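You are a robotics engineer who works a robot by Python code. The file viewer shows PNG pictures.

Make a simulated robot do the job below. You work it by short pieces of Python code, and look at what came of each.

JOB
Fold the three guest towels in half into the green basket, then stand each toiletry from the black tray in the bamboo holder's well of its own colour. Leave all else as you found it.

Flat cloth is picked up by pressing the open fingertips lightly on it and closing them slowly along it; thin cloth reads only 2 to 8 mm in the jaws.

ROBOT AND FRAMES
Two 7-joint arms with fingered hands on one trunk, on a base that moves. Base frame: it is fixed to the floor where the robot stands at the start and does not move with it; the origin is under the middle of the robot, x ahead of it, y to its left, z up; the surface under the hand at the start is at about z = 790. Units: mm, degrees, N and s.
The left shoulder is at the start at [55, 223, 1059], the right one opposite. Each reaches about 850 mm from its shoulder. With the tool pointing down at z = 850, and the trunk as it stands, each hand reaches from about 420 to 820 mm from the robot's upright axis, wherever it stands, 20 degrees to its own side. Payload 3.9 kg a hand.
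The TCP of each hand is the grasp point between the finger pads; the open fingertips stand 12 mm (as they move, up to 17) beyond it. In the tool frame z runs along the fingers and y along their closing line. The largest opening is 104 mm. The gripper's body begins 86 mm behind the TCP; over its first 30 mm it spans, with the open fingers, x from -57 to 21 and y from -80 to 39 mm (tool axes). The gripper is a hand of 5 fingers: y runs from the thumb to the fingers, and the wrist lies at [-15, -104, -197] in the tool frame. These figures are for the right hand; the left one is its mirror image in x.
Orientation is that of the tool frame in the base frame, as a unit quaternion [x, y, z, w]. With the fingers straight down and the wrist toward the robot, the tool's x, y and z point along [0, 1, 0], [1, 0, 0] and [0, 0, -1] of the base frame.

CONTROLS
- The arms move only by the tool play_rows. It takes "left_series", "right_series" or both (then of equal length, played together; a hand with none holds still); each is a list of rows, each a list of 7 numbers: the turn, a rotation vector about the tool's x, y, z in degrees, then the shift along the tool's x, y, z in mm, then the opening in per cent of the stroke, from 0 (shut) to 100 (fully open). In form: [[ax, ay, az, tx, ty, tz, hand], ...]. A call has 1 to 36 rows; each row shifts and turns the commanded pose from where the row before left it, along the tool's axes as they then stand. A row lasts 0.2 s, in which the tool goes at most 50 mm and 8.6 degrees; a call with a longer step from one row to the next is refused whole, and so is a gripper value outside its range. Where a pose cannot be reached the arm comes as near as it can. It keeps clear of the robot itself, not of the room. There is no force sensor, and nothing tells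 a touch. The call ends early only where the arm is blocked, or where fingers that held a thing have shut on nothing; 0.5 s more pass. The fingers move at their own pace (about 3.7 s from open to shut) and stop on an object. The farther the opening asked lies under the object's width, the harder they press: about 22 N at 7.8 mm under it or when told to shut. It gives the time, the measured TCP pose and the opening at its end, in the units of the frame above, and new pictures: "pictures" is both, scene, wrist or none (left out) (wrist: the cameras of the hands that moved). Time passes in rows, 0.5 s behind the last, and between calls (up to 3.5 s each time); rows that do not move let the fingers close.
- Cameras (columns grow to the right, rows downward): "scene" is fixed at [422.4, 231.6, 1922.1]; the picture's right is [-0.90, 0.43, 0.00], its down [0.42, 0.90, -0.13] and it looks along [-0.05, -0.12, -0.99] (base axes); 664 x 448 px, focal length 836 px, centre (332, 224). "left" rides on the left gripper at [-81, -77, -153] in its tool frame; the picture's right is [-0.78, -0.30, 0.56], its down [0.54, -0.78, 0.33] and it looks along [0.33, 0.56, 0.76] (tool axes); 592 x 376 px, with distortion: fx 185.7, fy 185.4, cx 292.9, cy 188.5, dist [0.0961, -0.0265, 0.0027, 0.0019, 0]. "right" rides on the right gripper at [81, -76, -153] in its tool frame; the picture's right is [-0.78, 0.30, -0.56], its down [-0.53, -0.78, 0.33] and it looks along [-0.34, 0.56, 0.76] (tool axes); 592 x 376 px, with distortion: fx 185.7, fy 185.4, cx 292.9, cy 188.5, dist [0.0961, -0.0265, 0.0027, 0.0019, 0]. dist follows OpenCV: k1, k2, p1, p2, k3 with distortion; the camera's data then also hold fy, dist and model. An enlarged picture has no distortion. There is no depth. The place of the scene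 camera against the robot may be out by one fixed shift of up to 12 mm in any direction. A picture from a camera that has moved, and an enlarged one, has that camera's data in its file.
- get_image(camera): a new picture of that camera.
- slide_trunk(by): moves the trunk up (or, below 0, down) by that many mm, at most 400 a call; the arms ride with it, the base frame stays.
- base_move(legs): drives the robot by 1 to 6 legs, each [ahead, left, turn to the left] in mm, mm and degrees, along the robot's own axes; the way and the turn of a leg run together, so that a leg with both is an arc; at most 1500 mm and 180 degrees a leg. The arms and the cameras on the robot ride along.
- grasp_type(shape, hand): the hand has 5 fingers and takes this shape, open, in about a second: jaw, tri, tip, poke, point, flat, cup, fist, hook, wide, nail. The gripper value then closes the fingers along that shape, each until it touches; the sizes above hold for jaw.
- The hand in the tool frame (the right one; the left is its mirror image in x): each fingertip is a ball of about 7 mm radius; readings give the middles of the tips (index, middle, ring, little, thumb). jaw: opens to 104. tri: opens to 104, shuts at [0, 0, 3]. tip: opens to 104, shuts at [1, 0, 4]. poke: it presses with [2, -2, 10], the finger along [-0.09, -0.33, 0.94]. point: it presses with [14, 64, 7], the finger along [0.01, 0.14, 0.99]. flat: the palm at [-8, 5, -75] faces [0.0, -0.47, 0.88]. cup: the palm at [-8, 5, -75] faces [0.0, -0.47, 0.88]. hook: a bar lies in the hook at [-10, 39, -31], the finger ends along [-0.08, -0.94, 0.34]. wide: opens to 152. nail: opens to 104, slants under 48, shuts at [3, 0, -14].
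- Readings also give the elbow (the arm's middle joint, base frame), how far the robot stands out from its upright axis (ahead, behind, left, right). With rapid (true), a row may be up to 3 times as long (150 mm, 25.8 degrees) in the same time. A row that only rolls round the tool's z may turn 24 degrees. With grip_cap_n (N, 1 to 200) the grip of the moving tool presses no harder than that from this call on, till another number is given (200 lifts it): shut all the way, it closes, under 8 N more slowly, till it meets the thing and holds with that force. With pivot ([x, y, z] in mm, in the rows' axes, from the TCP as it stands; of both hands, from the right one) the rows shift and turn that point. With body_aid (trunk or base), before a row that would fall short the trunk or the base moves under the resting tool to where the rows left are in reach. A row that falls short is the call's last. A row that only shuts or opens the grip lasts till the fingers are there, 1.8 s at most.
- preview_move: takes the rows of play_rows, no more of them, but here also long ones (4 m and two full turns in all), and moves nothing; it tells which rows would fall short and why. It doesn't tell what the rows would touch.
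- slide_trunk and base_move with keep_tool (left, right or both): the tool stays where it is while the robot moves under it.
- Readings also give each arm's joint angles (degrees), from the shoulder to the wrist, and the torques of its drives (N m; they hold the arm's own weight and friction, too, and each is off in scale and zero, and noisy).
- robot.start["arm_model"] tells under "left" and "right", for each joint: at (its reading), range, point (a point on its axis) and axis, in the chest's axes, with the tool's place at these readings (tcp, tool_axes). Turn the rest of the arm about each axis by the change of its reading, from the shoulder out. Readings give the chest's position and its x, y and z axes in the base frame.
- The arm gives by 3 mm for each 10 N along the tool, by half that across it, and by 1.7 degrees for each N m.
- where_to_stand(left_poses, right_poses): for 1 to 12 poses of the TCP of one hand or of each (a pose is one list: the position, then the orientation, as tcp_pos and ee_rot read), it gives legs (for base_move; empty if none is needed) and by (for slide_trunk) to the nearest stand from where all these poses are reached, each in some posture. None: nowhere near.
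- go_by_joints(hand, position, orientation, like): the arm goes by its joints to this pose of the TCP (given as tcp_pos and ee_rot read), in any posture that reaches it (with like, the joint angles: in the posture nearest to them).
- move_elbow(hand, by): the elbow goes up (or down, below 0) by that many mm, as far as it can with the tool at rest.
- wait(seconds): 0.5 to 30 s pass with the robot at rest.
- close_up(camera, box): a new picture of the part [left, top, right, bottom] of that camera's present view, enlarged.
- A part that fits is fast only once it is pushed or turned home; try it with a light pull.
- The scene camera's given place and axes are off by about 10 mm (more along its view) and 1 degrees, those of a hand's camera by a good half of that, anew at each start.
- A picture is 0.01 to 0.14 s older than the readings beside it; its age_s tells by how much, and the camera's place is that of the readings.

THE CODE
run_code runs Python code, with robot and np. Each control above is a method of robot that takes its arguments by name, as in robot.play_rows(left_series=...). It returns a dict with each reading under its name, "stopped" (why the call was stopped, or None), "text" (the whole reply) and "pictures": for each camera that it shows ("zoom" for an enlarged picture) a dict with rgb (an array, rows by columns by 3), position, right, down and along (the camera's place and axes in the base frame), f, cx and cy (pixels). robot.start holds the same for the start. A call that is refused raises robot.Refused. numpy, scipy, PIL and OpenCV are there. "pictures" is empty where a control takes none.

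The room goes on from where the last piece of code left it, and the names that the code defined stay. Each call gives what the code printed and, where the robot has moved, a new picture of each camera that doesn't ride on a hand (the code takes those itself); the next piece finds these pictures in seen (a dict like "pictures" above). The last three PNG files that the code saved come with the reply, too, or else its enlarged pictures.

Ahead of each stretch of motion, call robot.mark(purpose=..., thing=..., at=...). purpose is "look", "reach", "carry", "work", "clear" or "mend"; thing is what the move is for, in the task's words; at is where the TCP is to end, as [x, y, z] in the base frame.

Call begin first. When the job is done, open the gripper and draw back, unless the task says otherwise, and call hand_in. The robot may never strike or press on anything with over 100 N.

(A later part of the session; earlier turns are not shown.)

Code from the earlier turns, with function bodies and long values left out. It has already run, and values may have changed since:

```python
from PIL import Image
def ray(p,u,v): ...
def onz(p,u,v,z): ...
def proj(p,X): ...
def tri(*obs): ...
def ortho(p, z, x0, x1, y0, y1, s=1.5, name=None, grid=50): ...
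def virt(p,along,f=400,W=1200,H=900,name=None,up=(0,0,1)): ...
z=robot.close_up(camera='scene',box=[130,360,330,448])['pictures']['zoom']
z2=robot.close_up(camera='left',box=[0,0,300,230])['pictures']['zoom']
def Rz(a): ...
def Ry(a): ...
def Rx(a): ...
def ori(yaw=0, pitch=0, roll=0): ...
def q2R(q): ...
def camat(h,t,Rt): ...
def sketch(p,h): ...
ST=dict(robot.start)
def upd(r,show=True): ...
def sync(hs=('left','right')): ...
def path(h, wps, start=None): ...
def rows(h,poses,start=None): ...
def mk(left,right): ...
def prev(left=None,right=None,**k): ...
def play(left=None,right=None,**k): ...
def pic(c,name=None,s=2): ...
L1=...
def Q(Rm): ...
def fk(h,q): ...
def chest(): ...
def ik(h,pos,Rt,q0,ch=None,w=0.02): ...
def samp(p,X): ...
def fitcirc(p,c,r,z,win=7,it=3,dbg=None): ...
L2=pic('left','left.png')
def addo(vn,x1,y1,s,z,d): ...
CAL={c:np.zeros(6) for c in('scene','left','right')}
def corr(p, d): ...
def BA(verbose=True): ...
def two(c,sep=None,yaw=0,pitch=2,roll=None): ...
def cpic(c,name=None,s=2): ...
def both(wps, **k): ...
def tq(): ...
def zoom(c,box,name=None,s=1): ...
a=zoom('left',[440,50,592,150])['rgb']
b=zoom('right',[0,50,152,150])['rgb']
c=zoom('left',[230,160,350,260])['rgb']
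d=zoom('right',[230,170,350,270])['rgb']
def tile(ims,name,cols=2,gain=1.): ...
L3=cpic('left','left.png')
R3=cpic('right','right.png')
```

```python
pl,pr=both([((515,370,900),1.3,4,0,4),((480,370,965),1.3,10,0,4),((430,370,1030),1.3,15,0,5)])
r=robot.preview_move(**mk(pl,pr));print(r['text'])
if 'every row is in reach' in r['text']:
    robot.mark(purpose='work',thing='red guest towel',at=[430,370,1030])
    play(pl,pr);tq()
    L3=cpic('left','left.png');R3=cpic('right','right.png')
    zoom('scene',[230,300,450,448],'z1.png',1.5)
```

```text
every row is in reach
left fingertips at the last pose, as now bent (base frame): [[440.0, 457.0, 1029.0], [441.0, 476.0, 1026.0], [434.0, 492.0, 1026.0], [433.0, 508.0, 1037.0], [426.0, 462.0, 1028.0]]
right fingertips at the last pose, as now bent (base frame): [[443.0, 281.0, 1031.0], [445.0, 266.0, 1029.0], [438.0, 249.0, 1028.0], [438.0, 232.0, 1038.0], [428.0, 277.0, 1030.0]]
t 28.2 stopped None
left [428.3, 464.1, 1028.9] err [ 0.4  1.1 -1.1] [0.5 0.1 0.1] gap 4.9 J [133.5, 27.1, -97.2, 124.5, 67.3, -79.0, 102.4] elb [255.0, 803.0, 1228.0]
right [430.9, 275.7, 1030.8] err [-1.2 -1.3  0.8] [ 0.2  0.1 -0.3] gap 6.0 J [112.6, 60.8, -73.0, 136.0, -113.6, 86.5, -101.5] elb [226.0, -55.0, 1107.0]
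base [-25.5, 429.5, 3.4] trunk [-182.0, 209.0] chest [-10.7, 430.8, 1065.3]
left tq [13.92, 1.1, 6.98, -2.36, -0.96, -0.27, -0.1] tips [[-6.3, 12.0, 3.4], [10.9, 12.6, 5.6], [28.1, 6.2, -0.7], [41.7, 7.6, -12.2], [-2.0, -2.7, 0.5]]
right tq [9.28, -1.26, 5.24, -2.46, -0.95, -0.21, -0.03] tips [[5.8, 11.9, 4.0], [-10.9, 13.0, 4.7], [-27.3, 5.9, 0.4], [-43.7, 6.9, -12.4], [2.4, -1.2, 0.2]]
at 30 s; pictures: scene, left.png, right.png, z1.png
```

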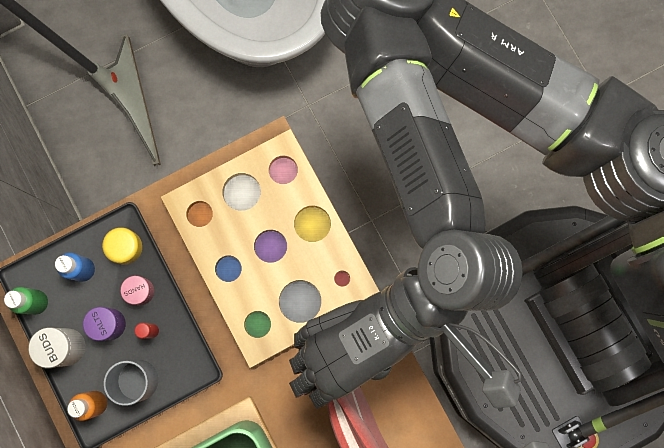

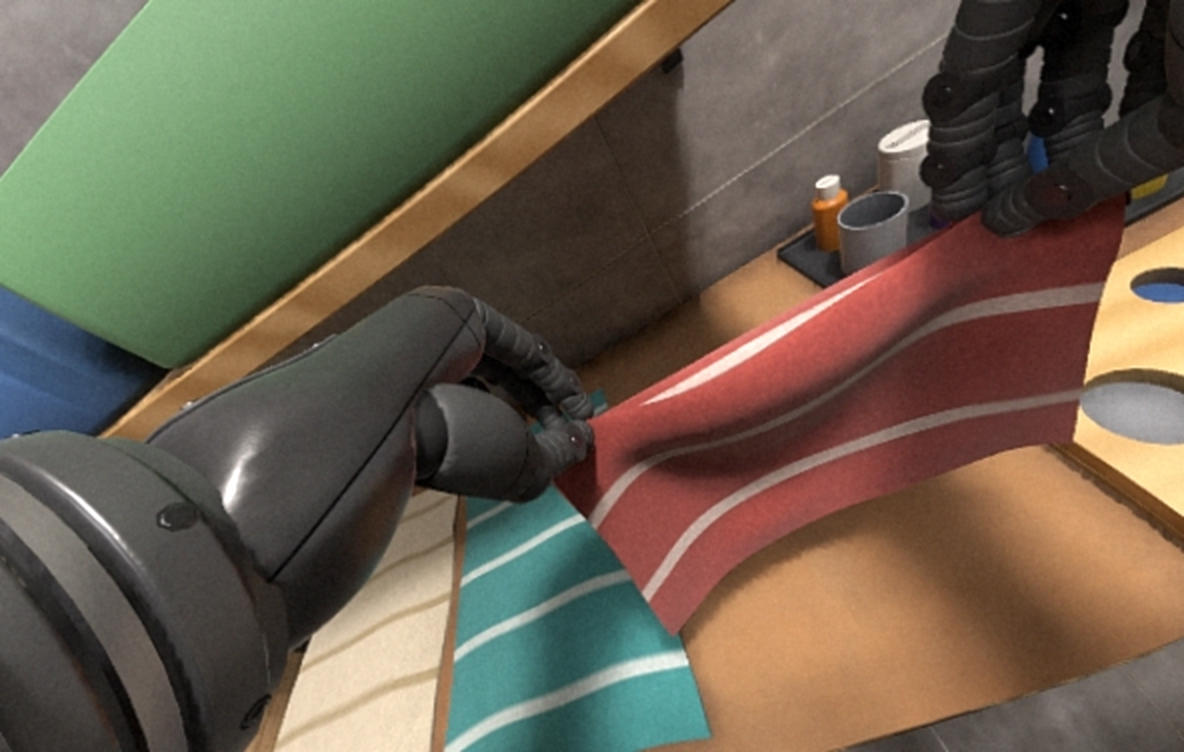

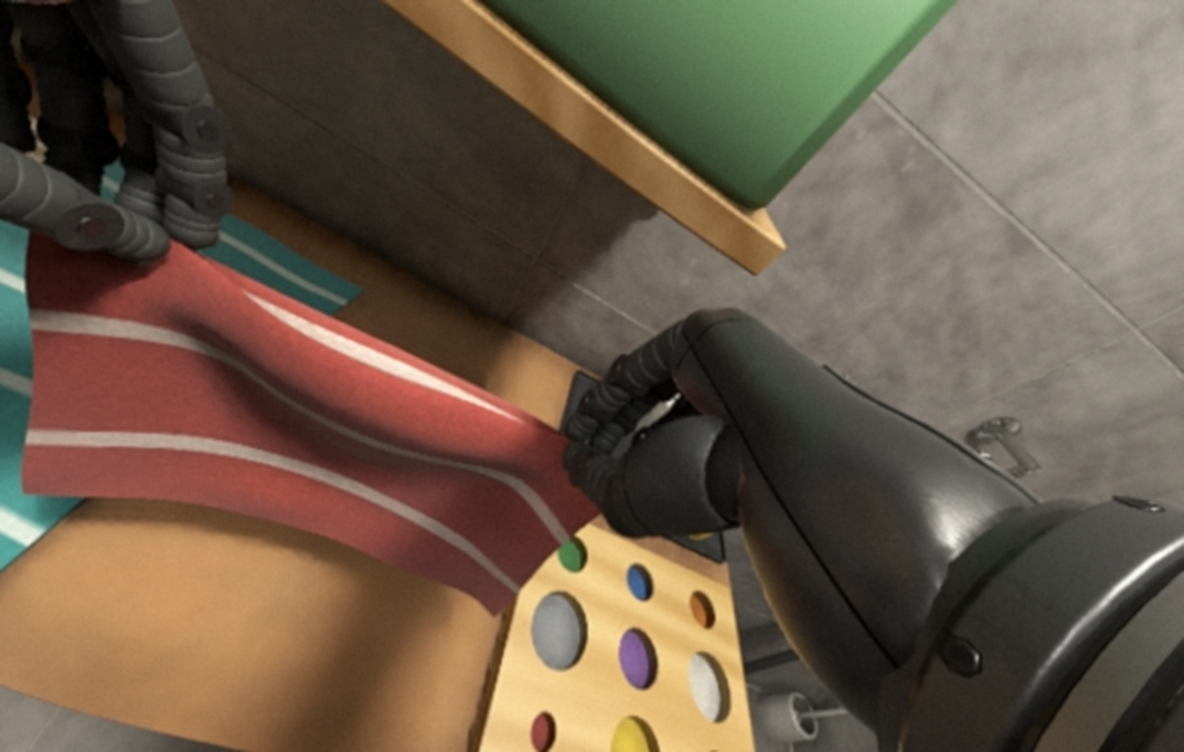

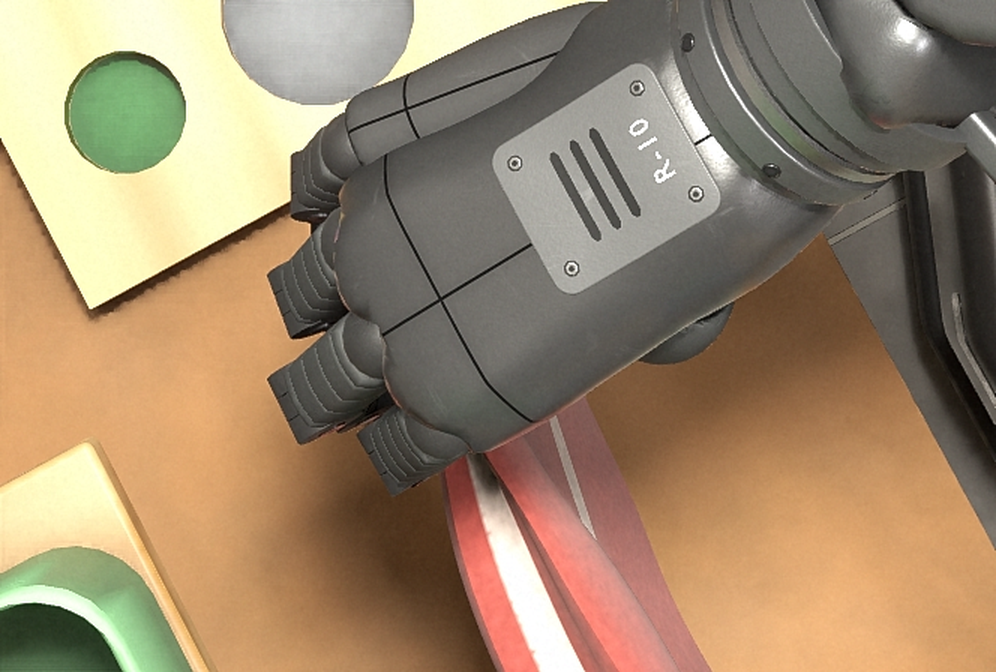

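```python
print(tri((L3,537,221.5),(R3,248.5,306.5)),tri((L3,337.5,316.5),(R3,12,246)))
print('s1',tri((L3,540,198),(R3,259,295)),tri((L3,324,299),(R3,13.5,218.5)))
L1c=corr(L1,CAL['left']);L2c=corr(L2,CAL['left']);zc=corr(z,CAL['scene']);z2c=corr(z2,CAL['left'])
print('shelf top corner',tri((zc,401,277),(z2c,205,113),(R3,392.5,123)),'bottom',tri((z2c,277,160),(R3,379,137)))
for zz in [1205,1210,1215,1220]:
    print(zz,[onz(L1c,u/2,v/2,zz).round(0).tolist() for u,v in [(1075,32),(640,211),(587,385),(1180,350),(900,372),(860,115),(1130,140),(608,300)]])
    print('   scene',[onz(zc,*uv,zz).round(0).tolist() for uv in [(440,447),(205,447),(360,383)]])
ortho(L1c,1150,480,850,220,720,2,'o1.png')
robot.mark(purpose='carry',thing='red guest towel',at=[430,370,1230])
r=robot.slide_trunk(by=190);upd(r);sync()
```

```text
(array([405.5, 246. , 870.5]), [0.4, 0.4]) (array([373.6, 485.8, 891.2]), [1.9, 1.9])
s1 (array([408.2, 250.7, 916.1]), [1.0, 1.0]) (array([384.5, 484.4, 927.1]), [1.8, 1.8])
shelf top corner (array([ 505.4,  248. , 1140.3]), [0.6, 0.9, 0.9]) bottom (array([ 505. ,  247.8, 1124.4]), [1.1, 1.1])
1205 [[791.0, 276.0, 1205.0], [780.0, 647.0, 1205.0], [504.0, 643.0, 1205.0], [519.0, 271.0, 1205.0], [510.0, 372.0, 1205.0], [791.0, 404.0, 1205.0], [667.0, 267.0, 1205.0], [627.0, 653.0, 1205.0]]
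   scene [[506.0, 289.0, 1205.0], [559.0, 263.0, 1205.0], [518.0, 266.0, 1205.0]]
1210 [[783.0, 278.0, 1210.0], [772.0, 642.0, 1210.0], [501.0, 638.0, 1210.0], [516.0, 273.0, 1210.0], [507.0, 372.0, 1210.0], [784.0, 403.0, 1210.0], [661.0, 269.0, 1210.0], [623.0, 648.0, 1210.0]]
   scene [[506.0, 288.0, 1210.0], [558.0, 263.0, 1210.0], [517.0, 265.0, 1210.0]]
1215 [[776.0, 279.0, 1215.0], [765.0, 637.0, 1215.0], [499.0, 633.0, 1215.0], [513.0, 274.0, 1215.0], [505.0, 372.0, 1215.0], [776.0, 402.0, 1215.0], [656.0, 271.0, 1215.0], [618.0, 643.0, 1215.0]]
   scene [[505.0, 288.0, 1215.0], [558.0, 263.0, 1215.0], [517.0, 265.0, 1215.0]]
1220 [[768.0, 280.0, 1220.0], [758.0, 632.0, 1220.0], [496.0, 628.0, 1220.0], [510.0, 276.0, 1220.0], [502.0, 372.0, 1220.0], [769.0, 401.0, 1220.0], [651.0, 272.0, 1220.0], [613.0, 638.0, 1220.0]]
   scene [[505.0, 287.0, 1220.0], [557.0, 263.0, 1220.0], [516.0, 265.0, 1220.0]]
t 33.1 stopped None
left [428.4, 463.3, 1218.3] err [  0.5   0.3 188.3] [ 0.4 -0.1 -0.1] gap 4.9 J [93.3, 24.5, -69.5, 117.9, 50.0, -97.6, 82.9] elb [269.0, 790.0, 1283.0]
right [431.1, 275.7, 1220.3] err [ -1.   -1.3 190.3] [ 0.2 -0.1 -0. ] gap 5.3 J [88.2, 55.6, -60.6, 128.9, -121.1, 88.8, -109.2] elb [211.0, -40.0, 1262.0]
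base [-25.4, 429.5, 3.4] trunk [-372.0, 19.0] chest [-54.6, 427.9, 1258.3]
at 33 s; pictures: scene, o1.png
```

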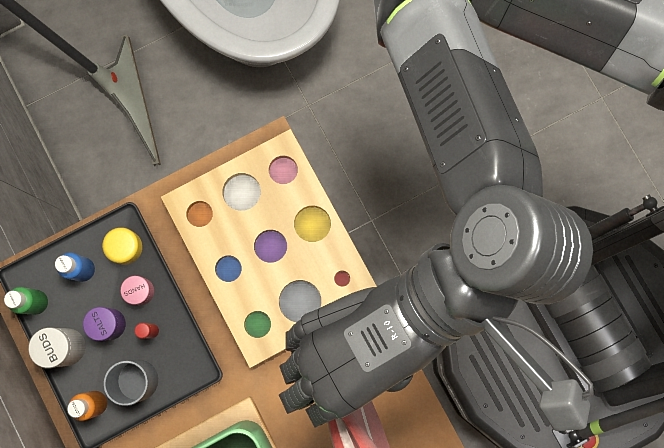

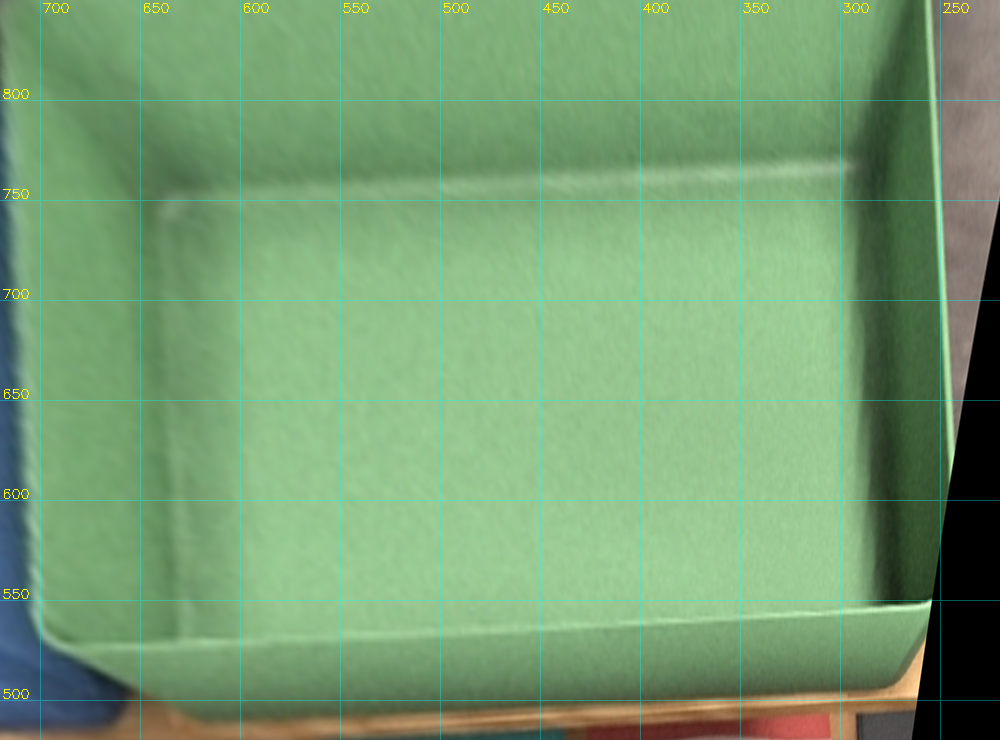

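```python
pl,pr=both([((455,440,1300),2.5,22,0,5),((540,458,1312),2.7,27,0,5),((625,458,1292),2.7,30,0,6)])
pl2,pr2=both([((455,440,1300),2.5,22,0,5),((540,458,1312),2.7,27,0,5),((625,458,1292),2.7,30,0,6),((665,458,1262),2.7,30,0,4),((700,458,1170),2.7,27,0,8)])
r=robot.preview_move(**mk(pl2,pr2));print(r['text'])
if 'every row is in reach' in r['text']:
    robot.mark(purpose='carry',thing='red guest towel',at=[625,458,1292])
    play(pl,pr)
    L3=cpic('left','left.png');R3=cpic('right','right.png')
```

```text
every row is in reach
left fingertips at the last pose, as now bent (base frame): [[708.0, 545.0, 1172.0], [708.0, 563.0, 1169.0], [701.0, 580.0, 1169.0], [697.0, 596.0, 1178.0], [693.0, 550.0, 1169.0]]
right fingertips at the last pose, as now bent (base frame): [[717.0, 370.0, 1172.0], [719.0, 356.0, 1171.0], [712.0, 339.0, 1169.0], [710.0, 321.0, 1179.0], [702.0, 366.0, 1168.0]]
t 38.4 stopped None
left [621.0, 553.7, 1292.0] err [0.4 2.8 0. ] [-0.2 -0.2  0.3] gap 4.9 J [93.7, 27.7, -67.9, 86.9, 39.9, -69.0, 59.0] elb [260.0, 807.0, 1285.0]
right [629.8, 366.0, 1291.4] err [ 0.4  0.9 -0.6] [ 0.  -0.1 -0.1] gap 4.2 J [94.0, 30.0, -68.2, 88.2, -139.5, 69.3, -120.8] elb [296.0, 78.0, 1286.0]
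base [-25.4, 429.5, 3.4] trunk [-372.0, 19.0] chest [-52.6, 429.3, 1258.0]
at 39 s; pictures: scene, left.png, right.png
```

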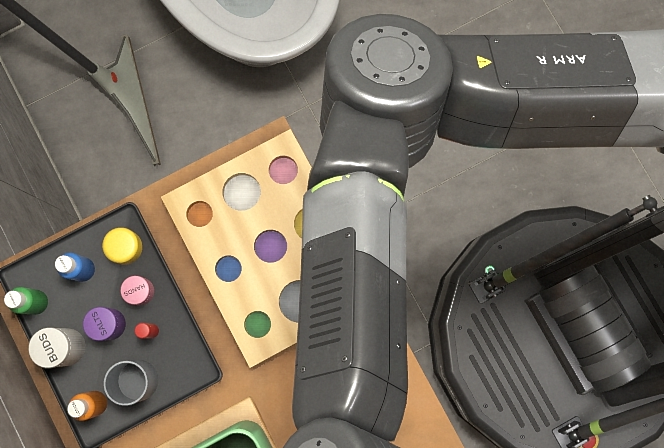

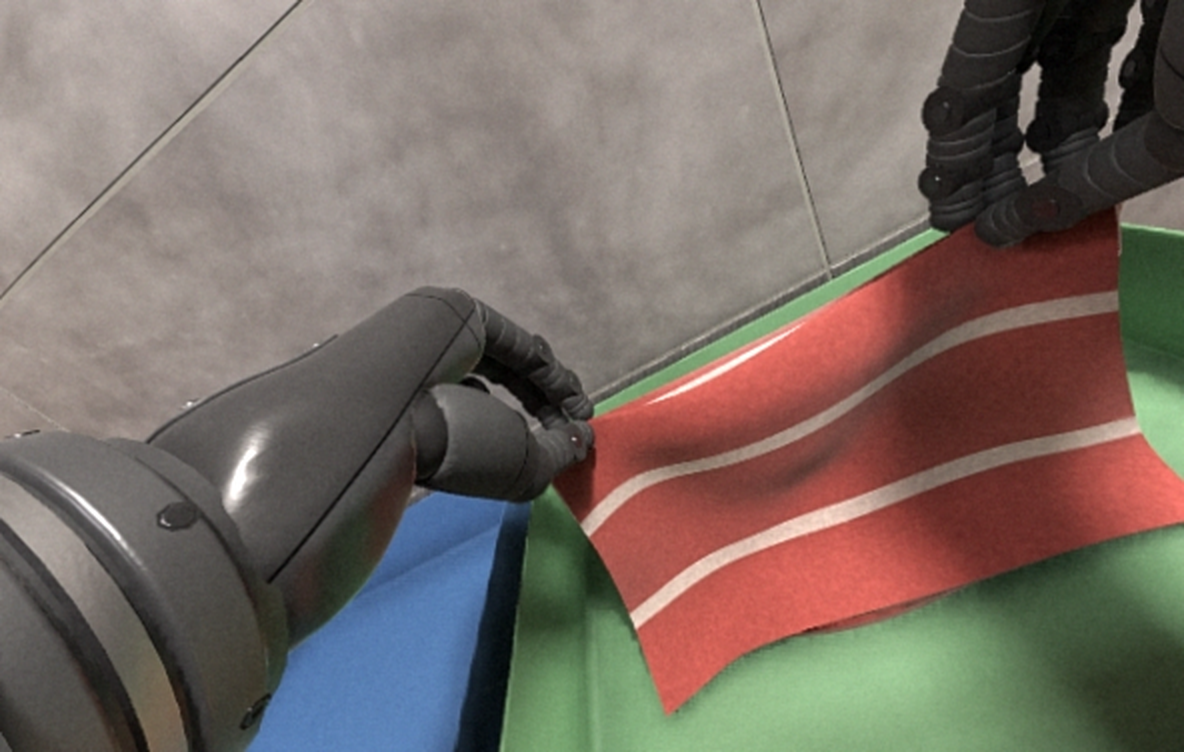

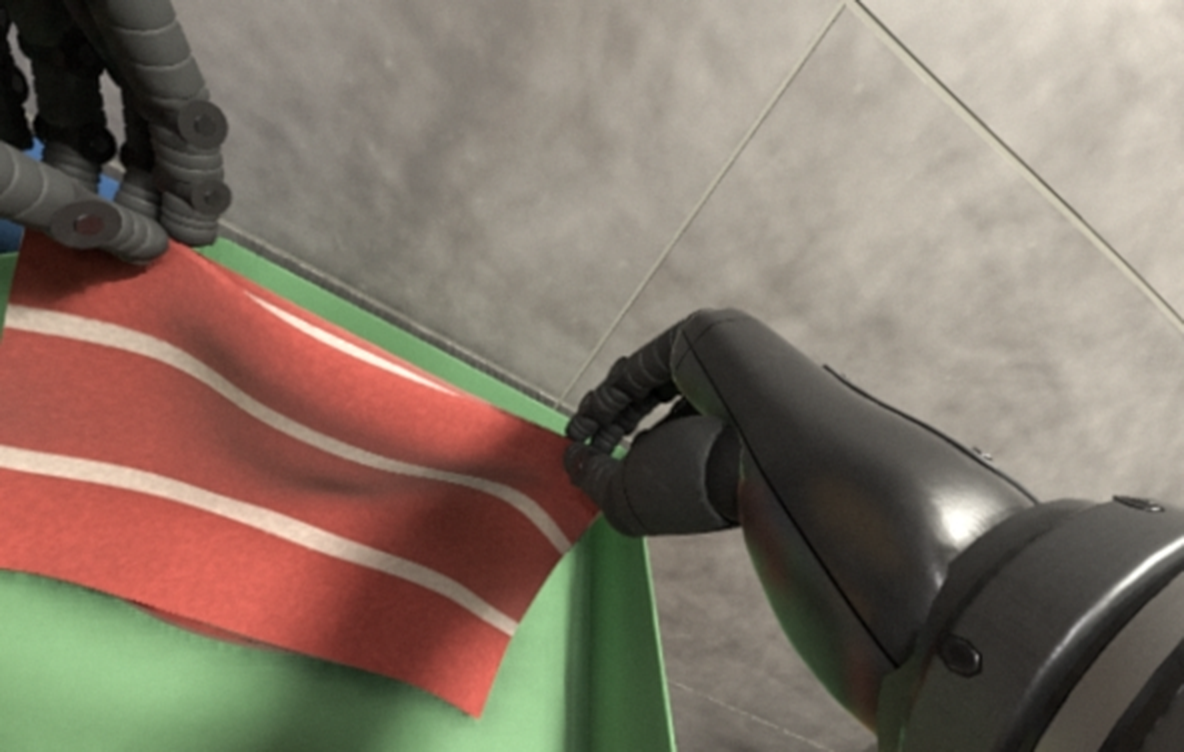

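```python
print('s1r',tri((L3,568,212),(R3,257,315)),'s2r',tri((L3,558,151),(R3,283,274)),'s2l',tri((L3,293,266),(R3,3,158)))
print('under edge',tri((L3,402,316),(R3,64,301)),tri((L3,470,298),(R3,140,324)))
for zz in(1148,1160):print(zz,onz(R3,239,358,zz),onz(L3,334,357,zz))
a=ortho(L3,1148,480,850,230,700,1.4);b=ortho(R3,1148,480,850,230,700,1.4);tile([a,b],'o1.png')
```

```text
s1r (array([ 615.9,  338.6, 1177.9]), [1.0, 1.0]) s2r (array([ 618.5,  345.6, 1246.3]), [0.3, 0.3]) s2l (array([ 605.4,  575.8, 1245.7]), [0.2, 0.2])
under edge (array([ 582.2,  502.6, 1151.6]), [0.9, 0.9]) (array([ 585.7,  440.1, 1148.5]), [0.4, 0.4])
1148 [ 587.82716989  336.54022684 1148.        ] [ 565.33216171  584.58750307 1148.        ]
1160 [ 582.81879417  340.39664893 1160.        ] [ 560.7249039  579.6576132 1160.       ]
at 39 s; pictures: o1.png
```

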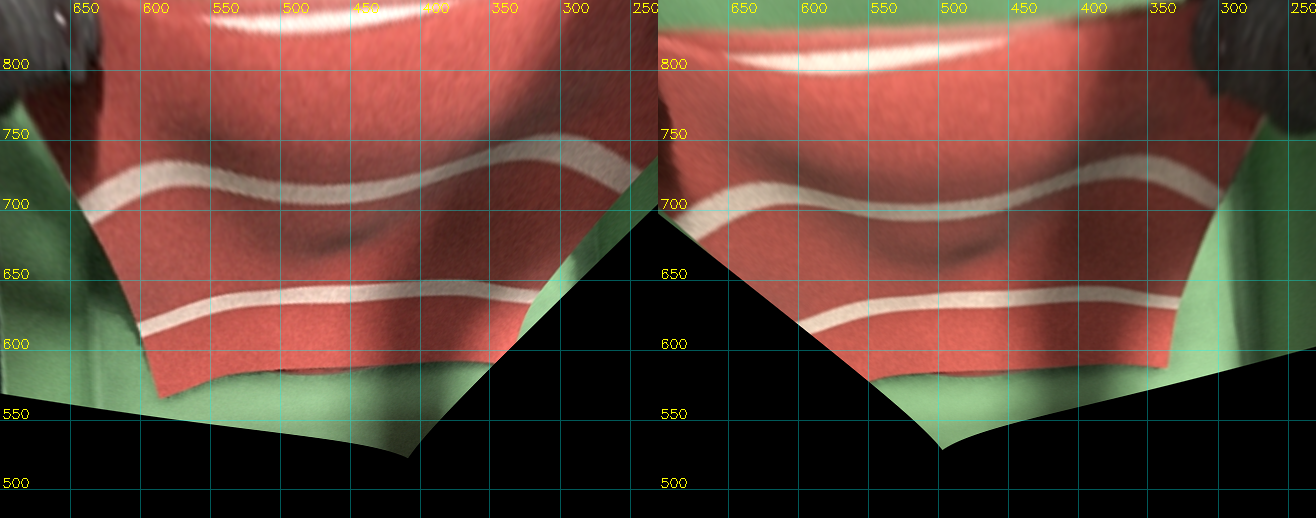

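```python
pl,pr=both([((665,458,1250),2.7,29,0,4),((698,458,1205),2.7,28,0,4),((712,458,1173),2.7,28,0,4)])
r=robot.preview_move(**mk(pl,pr));print(r['text'])
if 'every row is in reach' in r['text']:
    robot.mark(purpose='carry',thing='red guest towel',at=[712,458,1173])
    play(pl,pr)
    L3=cpic('left','left.png');R3=cpic('right','right.png')
    a=ortho(L3,1155,480,850,230,700,1.4);b=ortho(R3,1155,480,850,230,700,1.4);tile([a,b],'o1.png')
```

```text
every row is in reach
left fingertips at the last pose, as now bent (base frame): [[719.0, 545.0, 1176.0], [720.0, 562.0, 1172.0], [713.0, 580.0, 1172.0], [708.0, 596.0, 1181.0], [705.0, 550.0, 1172.0]]
right fingertips at the last pose, as now bent (base frame): [[728.0, 371.0, 1175.0], [731.0, 355.0, 1173.0], [723.0, 338.0, 1172.0], [721.0, 321.0, 1181.0], [714.0, 367.0, 1172.0]]
t 42.5 stopped None
left [707.2, 553.0, 1172.8] err [-0.4  2.1 -0.2] [-0.1 -0.3 -0. ] gap 4.9 J [84.6, 19.5, -71.9, 65.1, 34.5, -50.6, 55.6] elb [279.0, 763.0, 1234.0]
right [716.2, 364.4, 1173.2] err [-0.2 -0.7  0.2] [-0.1 -0.1 -0. ] gap 4.2 J [85.1, 23.2, -72.9, 67.4, -144.2, 50.7, -124.3] elb [310.0, 115.0, 1237.0]
base [-25.4, 429.5, 3.4] trunk [-372.0, 19.0] chest [-52.6, 429.1, 1257.8]
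at 42 s; pictures: scene, left.png, right.png, o1.png
```

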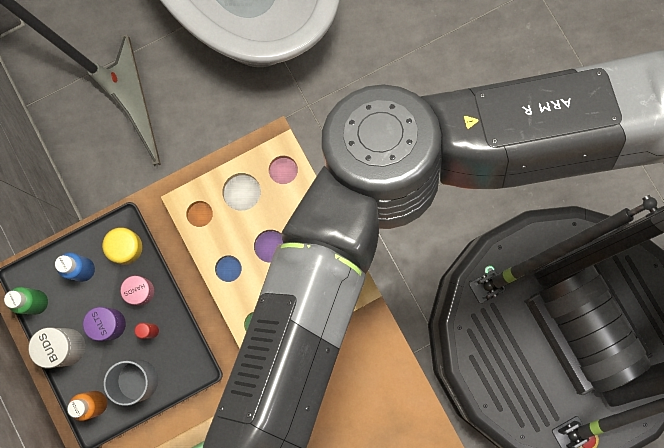

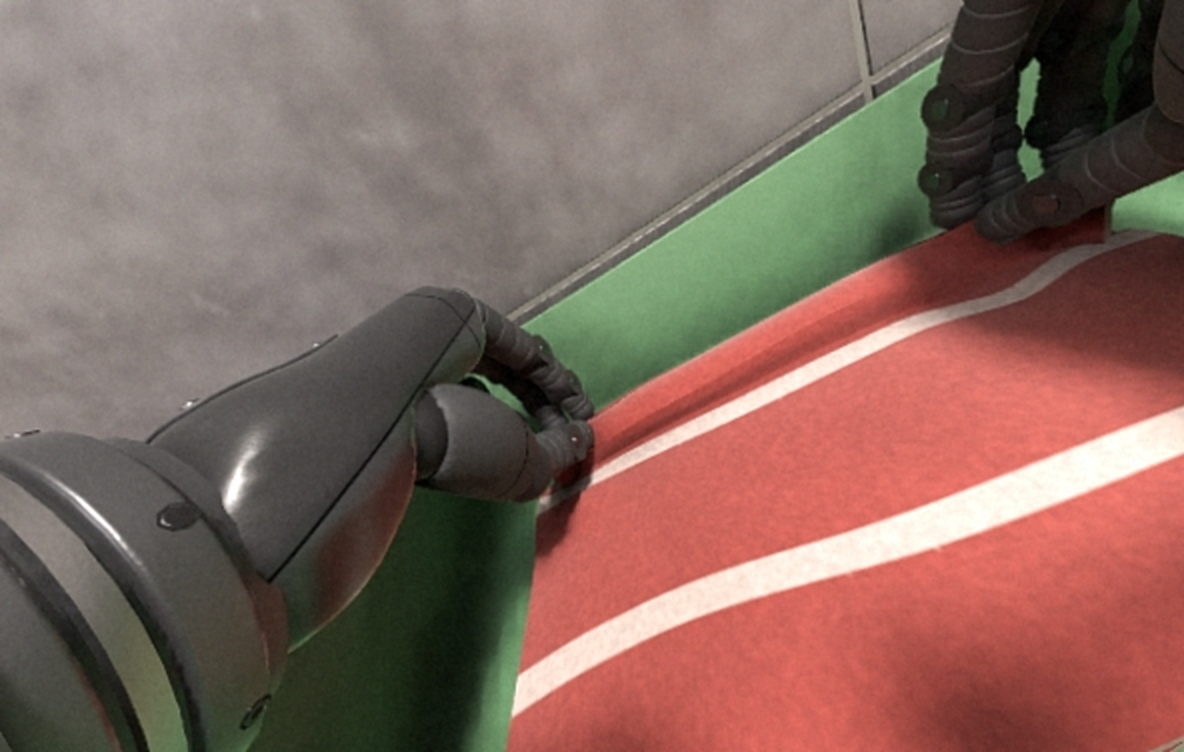

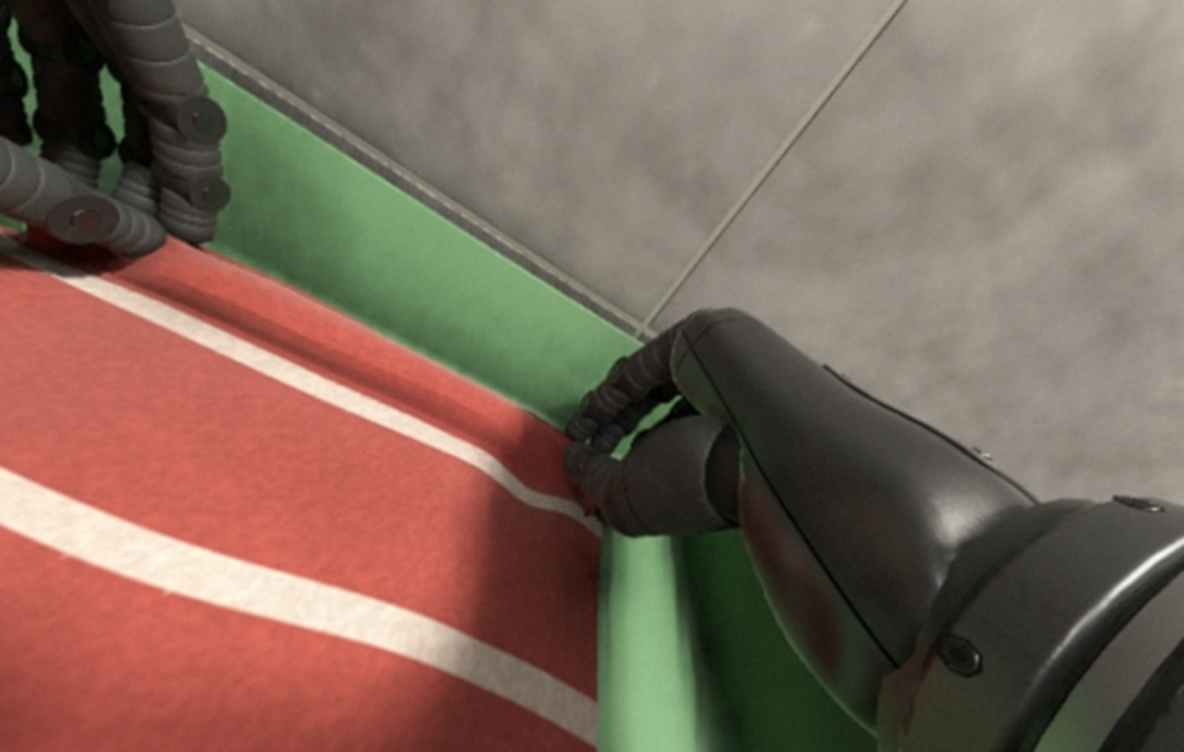

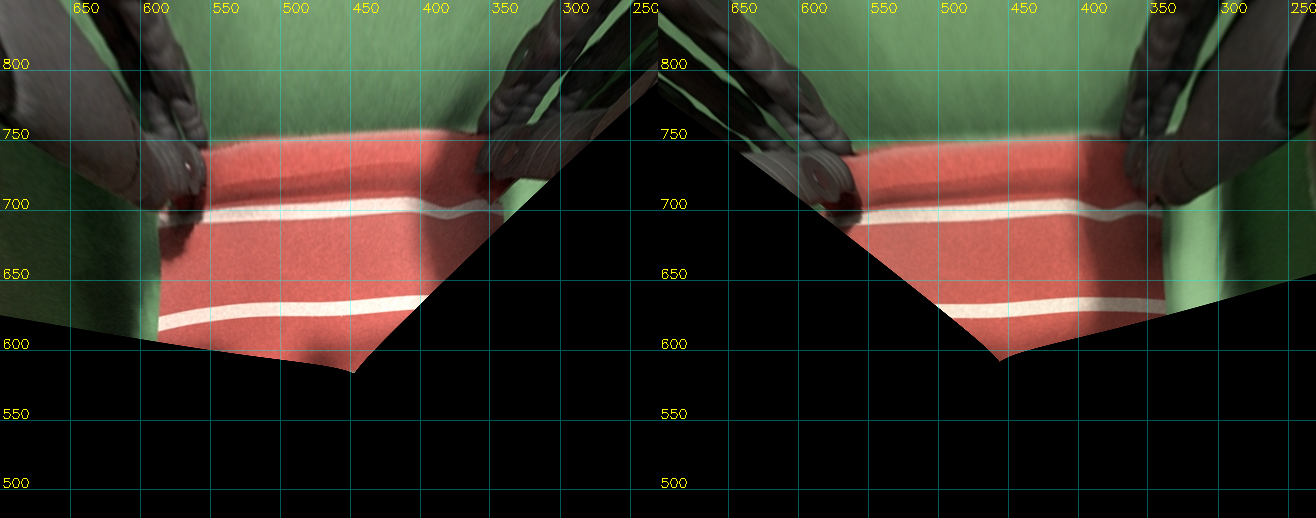

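```python
robot.mark(purpose='clear',thing='red guest towel',at=[590,458,1300])
pl,pr=both([((712,458,1176),2.7,28,24,5),((705,458,1215),2.7,27,30,3),((590,458,1300),2.7,18,40,5)])
play(pl,pr)
L3=cpic('left','left.png');R3=cpic('right','right.png')
a=ortho(L3,1155,480,850,230,700,1.4);b=ortho(R3,1155,480,850,230,700,1.4);tile([a,b],'o1.png')
```

```text
t 46.8 stopped None
left [584.2, 552.9, 1300.2] err [-1.4  2.   0.2] [-0.2 -0.1  0.3] gap 41.5 J [97.7, 26.3, -65.1, 84.4, 53.0, -80.3, 54.4] elb [261.0, 800.0, 1307.0]
right [593.1, 366.0, 1300.9] err [-1.3  0.9  0.9] [-0.2  0.  -0.1] gap 41.2 J [98.8, 28.2, -66.7, 85.5, -126.1, 80.2, -124.8] elb [297.0, 87.0, 1311.0]
base [-25.5, 429.5, 3.4] trunk [-372.0, 19.0] chest [-53.3, 429.3, 1258.2]
at 47 s; pictures: scene, left.png, right.png, o1.png
```

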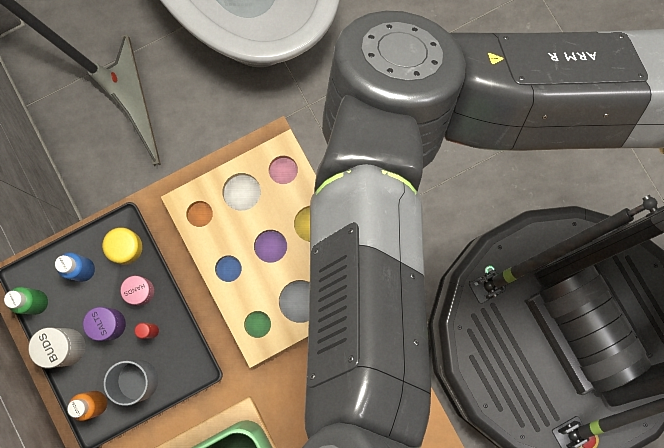

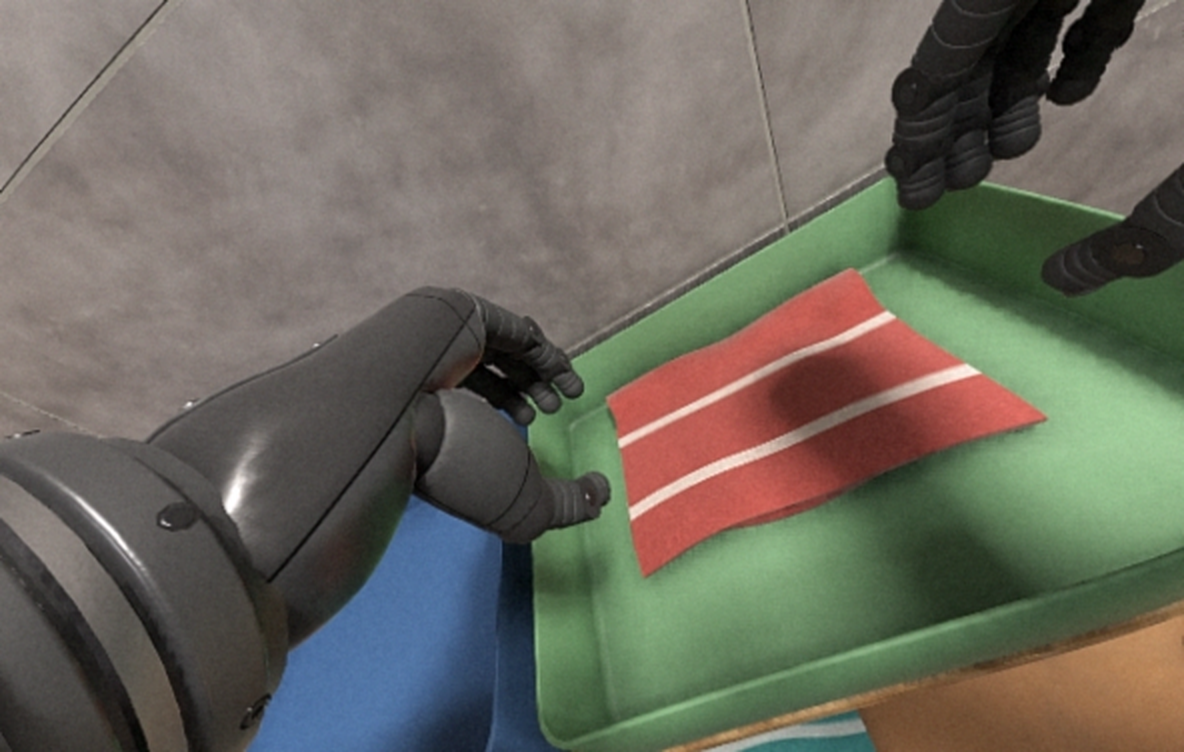

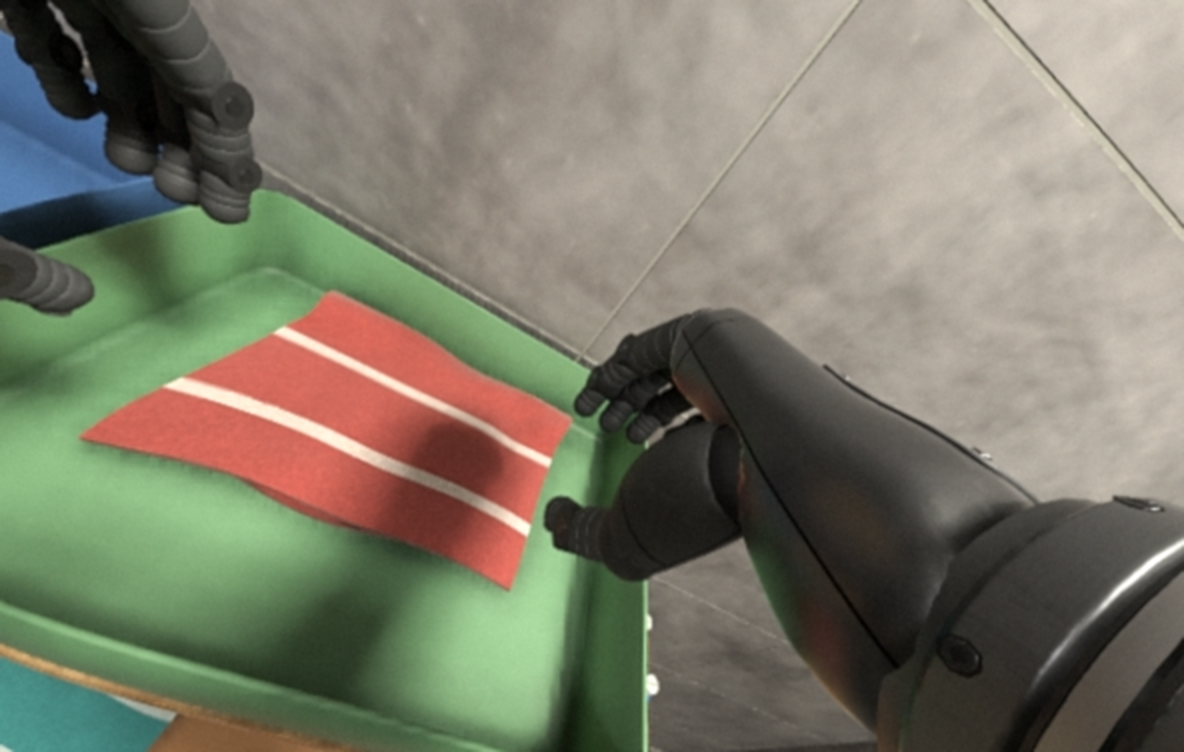

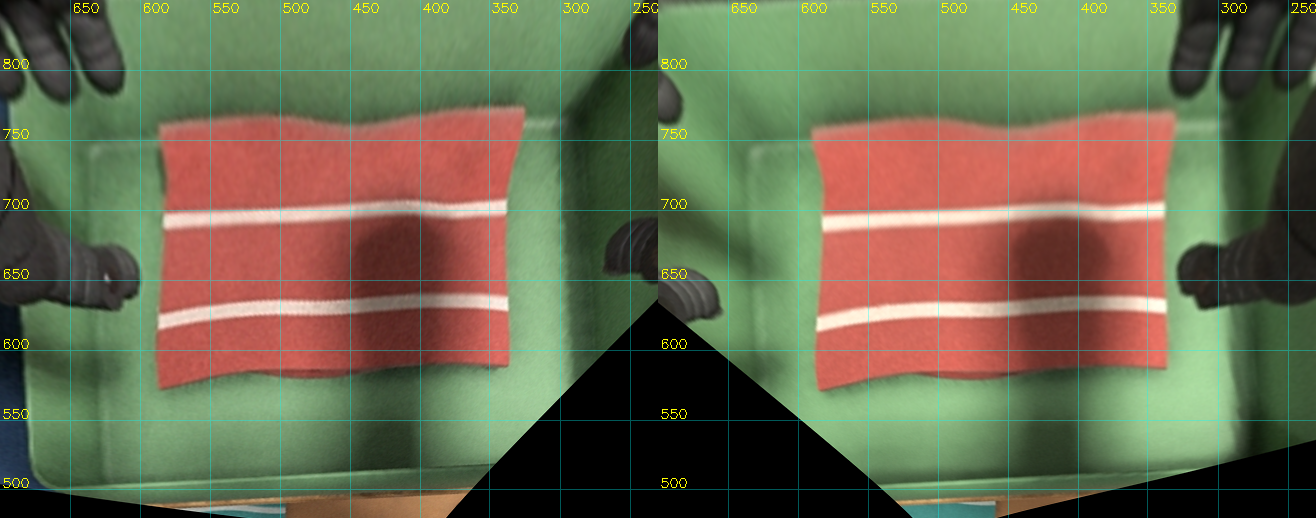

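```python
print('far r',tri((L3,426,134),(R3,285,211)),'far l',tri((L3,304,199),(R3,166,145)))
print('near r',tri((L3,523,209),(R3,255,295)),'near l',tri((L3,322,288),(R3,40,218.5)))
print('s1',tri((L3,489,185),(R3,264,264)),tri((L3,315,257),(R3,83,192)),'s2',tri((L3,447,158),(R3,275,231)),tri((L3,309,221.5),(R3,138,165)))
a=zoom('left',[400,110,550,230])['rgb'];b=zoom('right',[20,130,190,250])['rgb'];c=zoom('left',[290,190,430,300])['rgb'];d=zoom('right',[150,200,300,305])['rgb']
tile([a,b,c,d],'z1.png')
```

```text
far r (array([ 745.4,  336.9, 1173.9]), [2.4, 2.4]) far l (array([ 733.7,  575.6, 1176.3]), [0.7, 0.7])
near r (array([ 590.3,  333.9, 1149. ]), [0.9, 0.9]) near l (array([ 572.2,  585.6, 1153.3]), [0.5, 0.5])
s1 (array([ 628.8,  338.8, 1159. ]), [1.2, 1.2]) (array([ 611.9,  581.6, 1164.4]), [1.6, 1.6]) s2 (array([ 701.6,  337.1, 1152.4]), [1.0, 1.0]) (array([ 686.7,  580.7, 1158.9]), [1.4, 1.4])
at 47 s; pictures: z1.png
```

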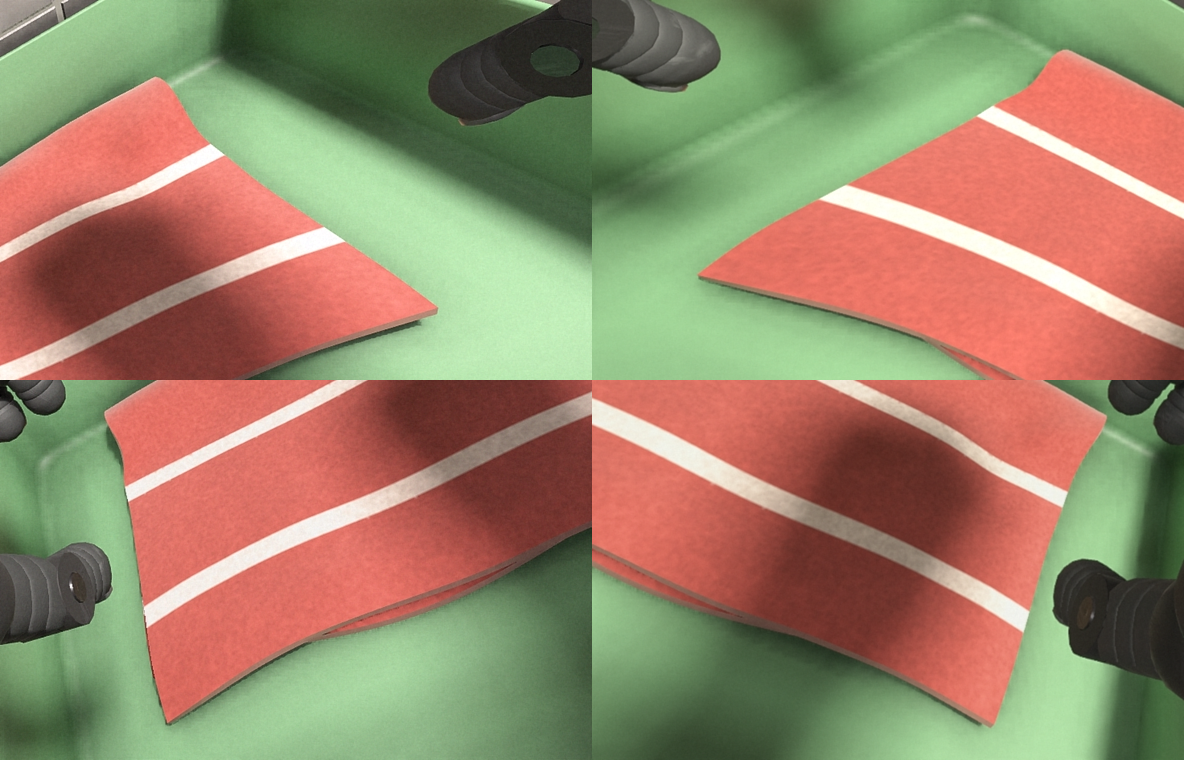

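```python
def shelfx(y): return 505-0.053*(y-248)
wp=[((430,540,1280),2.5,14,40,6),((400,620,1130),2,10,45,5),((415,638,1010),1.5,8,55,4),((490,638.5,880),1.3,3,70,5),((511.5,638.5,825),1.3,2,70,3)]
pl,pr=both(wp)
r=robot.preview_move(**mk(pl,pr));print(r['text'])
for h,ps in(('left',pl),('right',pr)):
    q=np.array(ST[h+'_joint angles'])
    for i,(p,Rm,g) in enumerate(ps):
        q,e,el=ik(h,p,Rm,q,w=.1)
        if i%4==2: print(h,p.round(0),q.round(0),round(e,1),el.round(0))
```

```text
every row is in reach
left fingertips at the last pose, as now bent (base frame): [[537.0, 725.0, 822.0], [536.0, 742.0, 819.0], [536.0, 758.0, 820.0], [537.0, 776.0, 831.0], [480.0, 730.0, 820.0]]
right fingertips at the last pose, as now bent (base frame): [[540.0, 552.0, 823.0], [542.0, 535.0, 820.0], [543.0, 519.0, 822.0], [544.0, 501.0, 832.0], [485.0, 545.0, 821.0]]
left [ 484.  590. 1295.] [ 97.  40. -61. 107.  60. -89.  62.] 0.0 [ 220.  864. 1299.]
left [ 417.  650. 1265.] [ 93.  55. -57. 121.  68. -89.  62.] 0.0 [ 156.  924. 1280.]
left [ 397.  713. 1130.] [ 75.  74. -63. 129.  60. -68.  59.] 0.1 [  59.  969. 1239.]
left [ 413.  731. 1010.] [ 61.  74. -72. 123.  45. -52.  61.] 0.0 [  53.  968. 1211.]
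left [475. 731. 903.] [ 57.  59. -77. 100.  43. -43.  56.] 0.0 [ 112.  933. 1161.]
left [509. 731. 825.] [ 54.  49. -79.  81.  44. -35.  50.] 0.0 [ 146.  898. 1126.]
right [ 493.  404. 1295.] [ 100.   28.  -66.  104. -124.   93. -110.] 0.0 [ 296.   86. 1319.]
right [ 425.  464. 1265.] [ 102.   20.  -69.  111. -122.  101.  -95.] 0.0 [ 309.  131. 1328.]
right [ 403.  527. 1130.] [  91.   11.  -83.  112. -134.   97.  -81.] 0.0 [ 325.  184. 1268.]
right [ 417.  545. 1010.] [  82.    8.  -94.  105. -145.   87.  -77.] 0.0 [ 322.  199. 1208.]
right [479. 546. 903.] [  74.    6. -100.   83. -148.   69.  -82.] 0.0 [ 312.  211. 1163.]
right [514. 546. 825.] [  68.    1. -103.   64. -148.   55.  -86.] 0.0 [ 298.  241. 1129.]
at 47 s; pictures: scene
```

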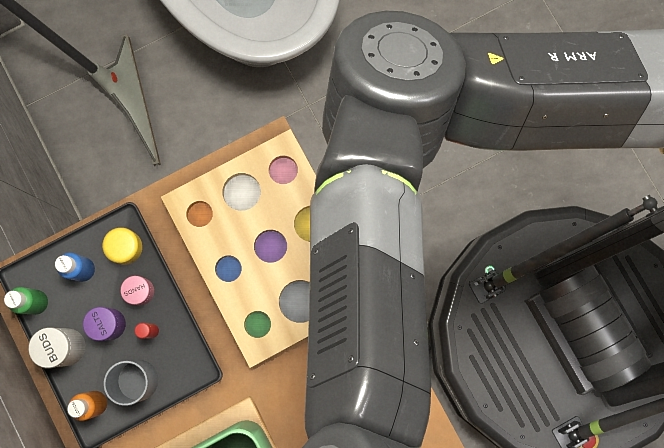

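```python
def handsph(h,g):
    t=7+52*g/100;pp=38+24*g/100
    S=[(6,t,3.5,8),(-11,t,4,8),(-28,t,0,8),(-43,t,-15,8),(0,-t,2,8)]
    for x in(10,-10,-29,-47): S+=[(x,pp,-40-(12 if x<-40 else 0),11),(x,(pp+t)/2+3,-17-(15 if x<-40 else 0),9),(x,24,-86,14),(x*.9,-15,-125,16)]
    S+=[(0,-(t+50)/2-8,-25,11),(0,-52,-70,22),(-5,-55,-100,26),(-15,-62,-155,42),(-15,-104,-197,58),(81,-76,-153,24),(45,-70,-157,12)]
    S=np.array(S,float)
    if h=='left':S[:,0]*=-1
    return S
def boxd(X,lo,hi): return np.linalg.norm(np.maximum(np.maximum(lo-X,X-hi),0),axis=-1)
def tolocal(X): return (X-[505,248,0])@Rz(3)
BOX={'shelf':([0,0,1118],[300,850,1142]),'gfront':([5,18,1140],[22,400,1214]),'gback':([275,18,1140],[290,400,1214]),'gright':([5,14,1140],[290,26,1214]),'gleft':([5,385,1140],[290,400,1214]),'blue':([0,400,1140],[290,850,1210]),'wall':([295,-1500,0],[400,2000,2500])}
def clear(h,ps):
    best={}
    for i,(p,Rm,g) in enumerate(ps):
        S=handsph(h,g);X=tolocal(p+S[:,:3]@Rm.T)
        for k,(lo,hi) in BOX.items():
            d=(boxd(X,np.array(lo),np.array(hi))-S[:,3]).min()
            if k not in best or d<best[k][0]: best[k]=(round(d),i)
    return {k:v for k,v in best.items() if v[0]<60}
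def go2(pl,pr,purpose,thing,minc=8,**k):
    cs={h:clear(h,ps) for h,ps in(('left',pl),('right',pr)) if ps};print(cs)
    r=robot.preview_move(**mk(pl,pr))
    if 'every row is in reach' not in r['text']: print(r['text']);return None
    if any(v[0]<minc for c in cs.values() for v in c.values()): print('TOO CLOSE');return None
    at=np.mean([ps[-1][0] for ps in(pl,pr) if ps],0)
    robot.mark(purpose=purpose,thing=thing,at=[round(float(v)) for v in at])
    return play(pl,pr,**k)
if go2(pl,pr,'reach','teal guest towel',15):
    tq();L3=cpic('left','left.png');R3=cpic('right','right.png')
    a=ortho(L3,794,300,750,420,870,1.5);b=ortho(R3,794,300,750,420,870,1.5);tile([a,b],'o1.png')
```

```text
{'left': {'shelf': (23, 12), 'gfront': (52, 8), 'gleft': (52, 8), 'blue': (28, 11)}, 'right': {'shelf': (28, 12), 'gfront': (37, 11)}}
t 52.5 stopped None
left [508.6, 730.9, 823.6] err [-0.8 -0.6 -1.4] [-0.2  0.1 -0.1] gap 70.7 J [52.4, 48.8, -77.1, 81.7, 43.7, -35.5, 49.5] elb [141.9, 898.0, 1121.0]
right [514.0, 545.3, 825.0] err [ 0.4 -0.2  0. ] [-0.3 -0.1 -0.1] gap 71.8 J [67.1, 1.3, -102.0, 64.3, -149.1, 55.9, -86.5] elb [296.0, 238.0, 1127.0]
base [-25.5, 429.5, 3.4] trunk [-372.0, 19.0] chest [-54.0, 431.4, 1258.5]
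left tq [14.99, 5.51, 7.55, 2.6, -0.42, 0.47, -0.04] tips [[-5.6, 43.3, 3.4], [10.6, 42.4, 4.0], [28.1, 43.4, 0.8], [43.1, 44.6, -12.5], [0.0, -43.7, 2.8]]
right tq [16.62, -1.6, 5.51, 1.46, -0.58, -0.12, -0.04] tips [[6.0, 42.0, 4.4], [-11.9, 43.4, 4.2], [-28.0, 44.1, 0.7], [-42.8, 45.4, -13.9], [-0.3, -43.8, 3.3]]
at 53 s; pictures: scene, left.png, right.png, o1.png
```

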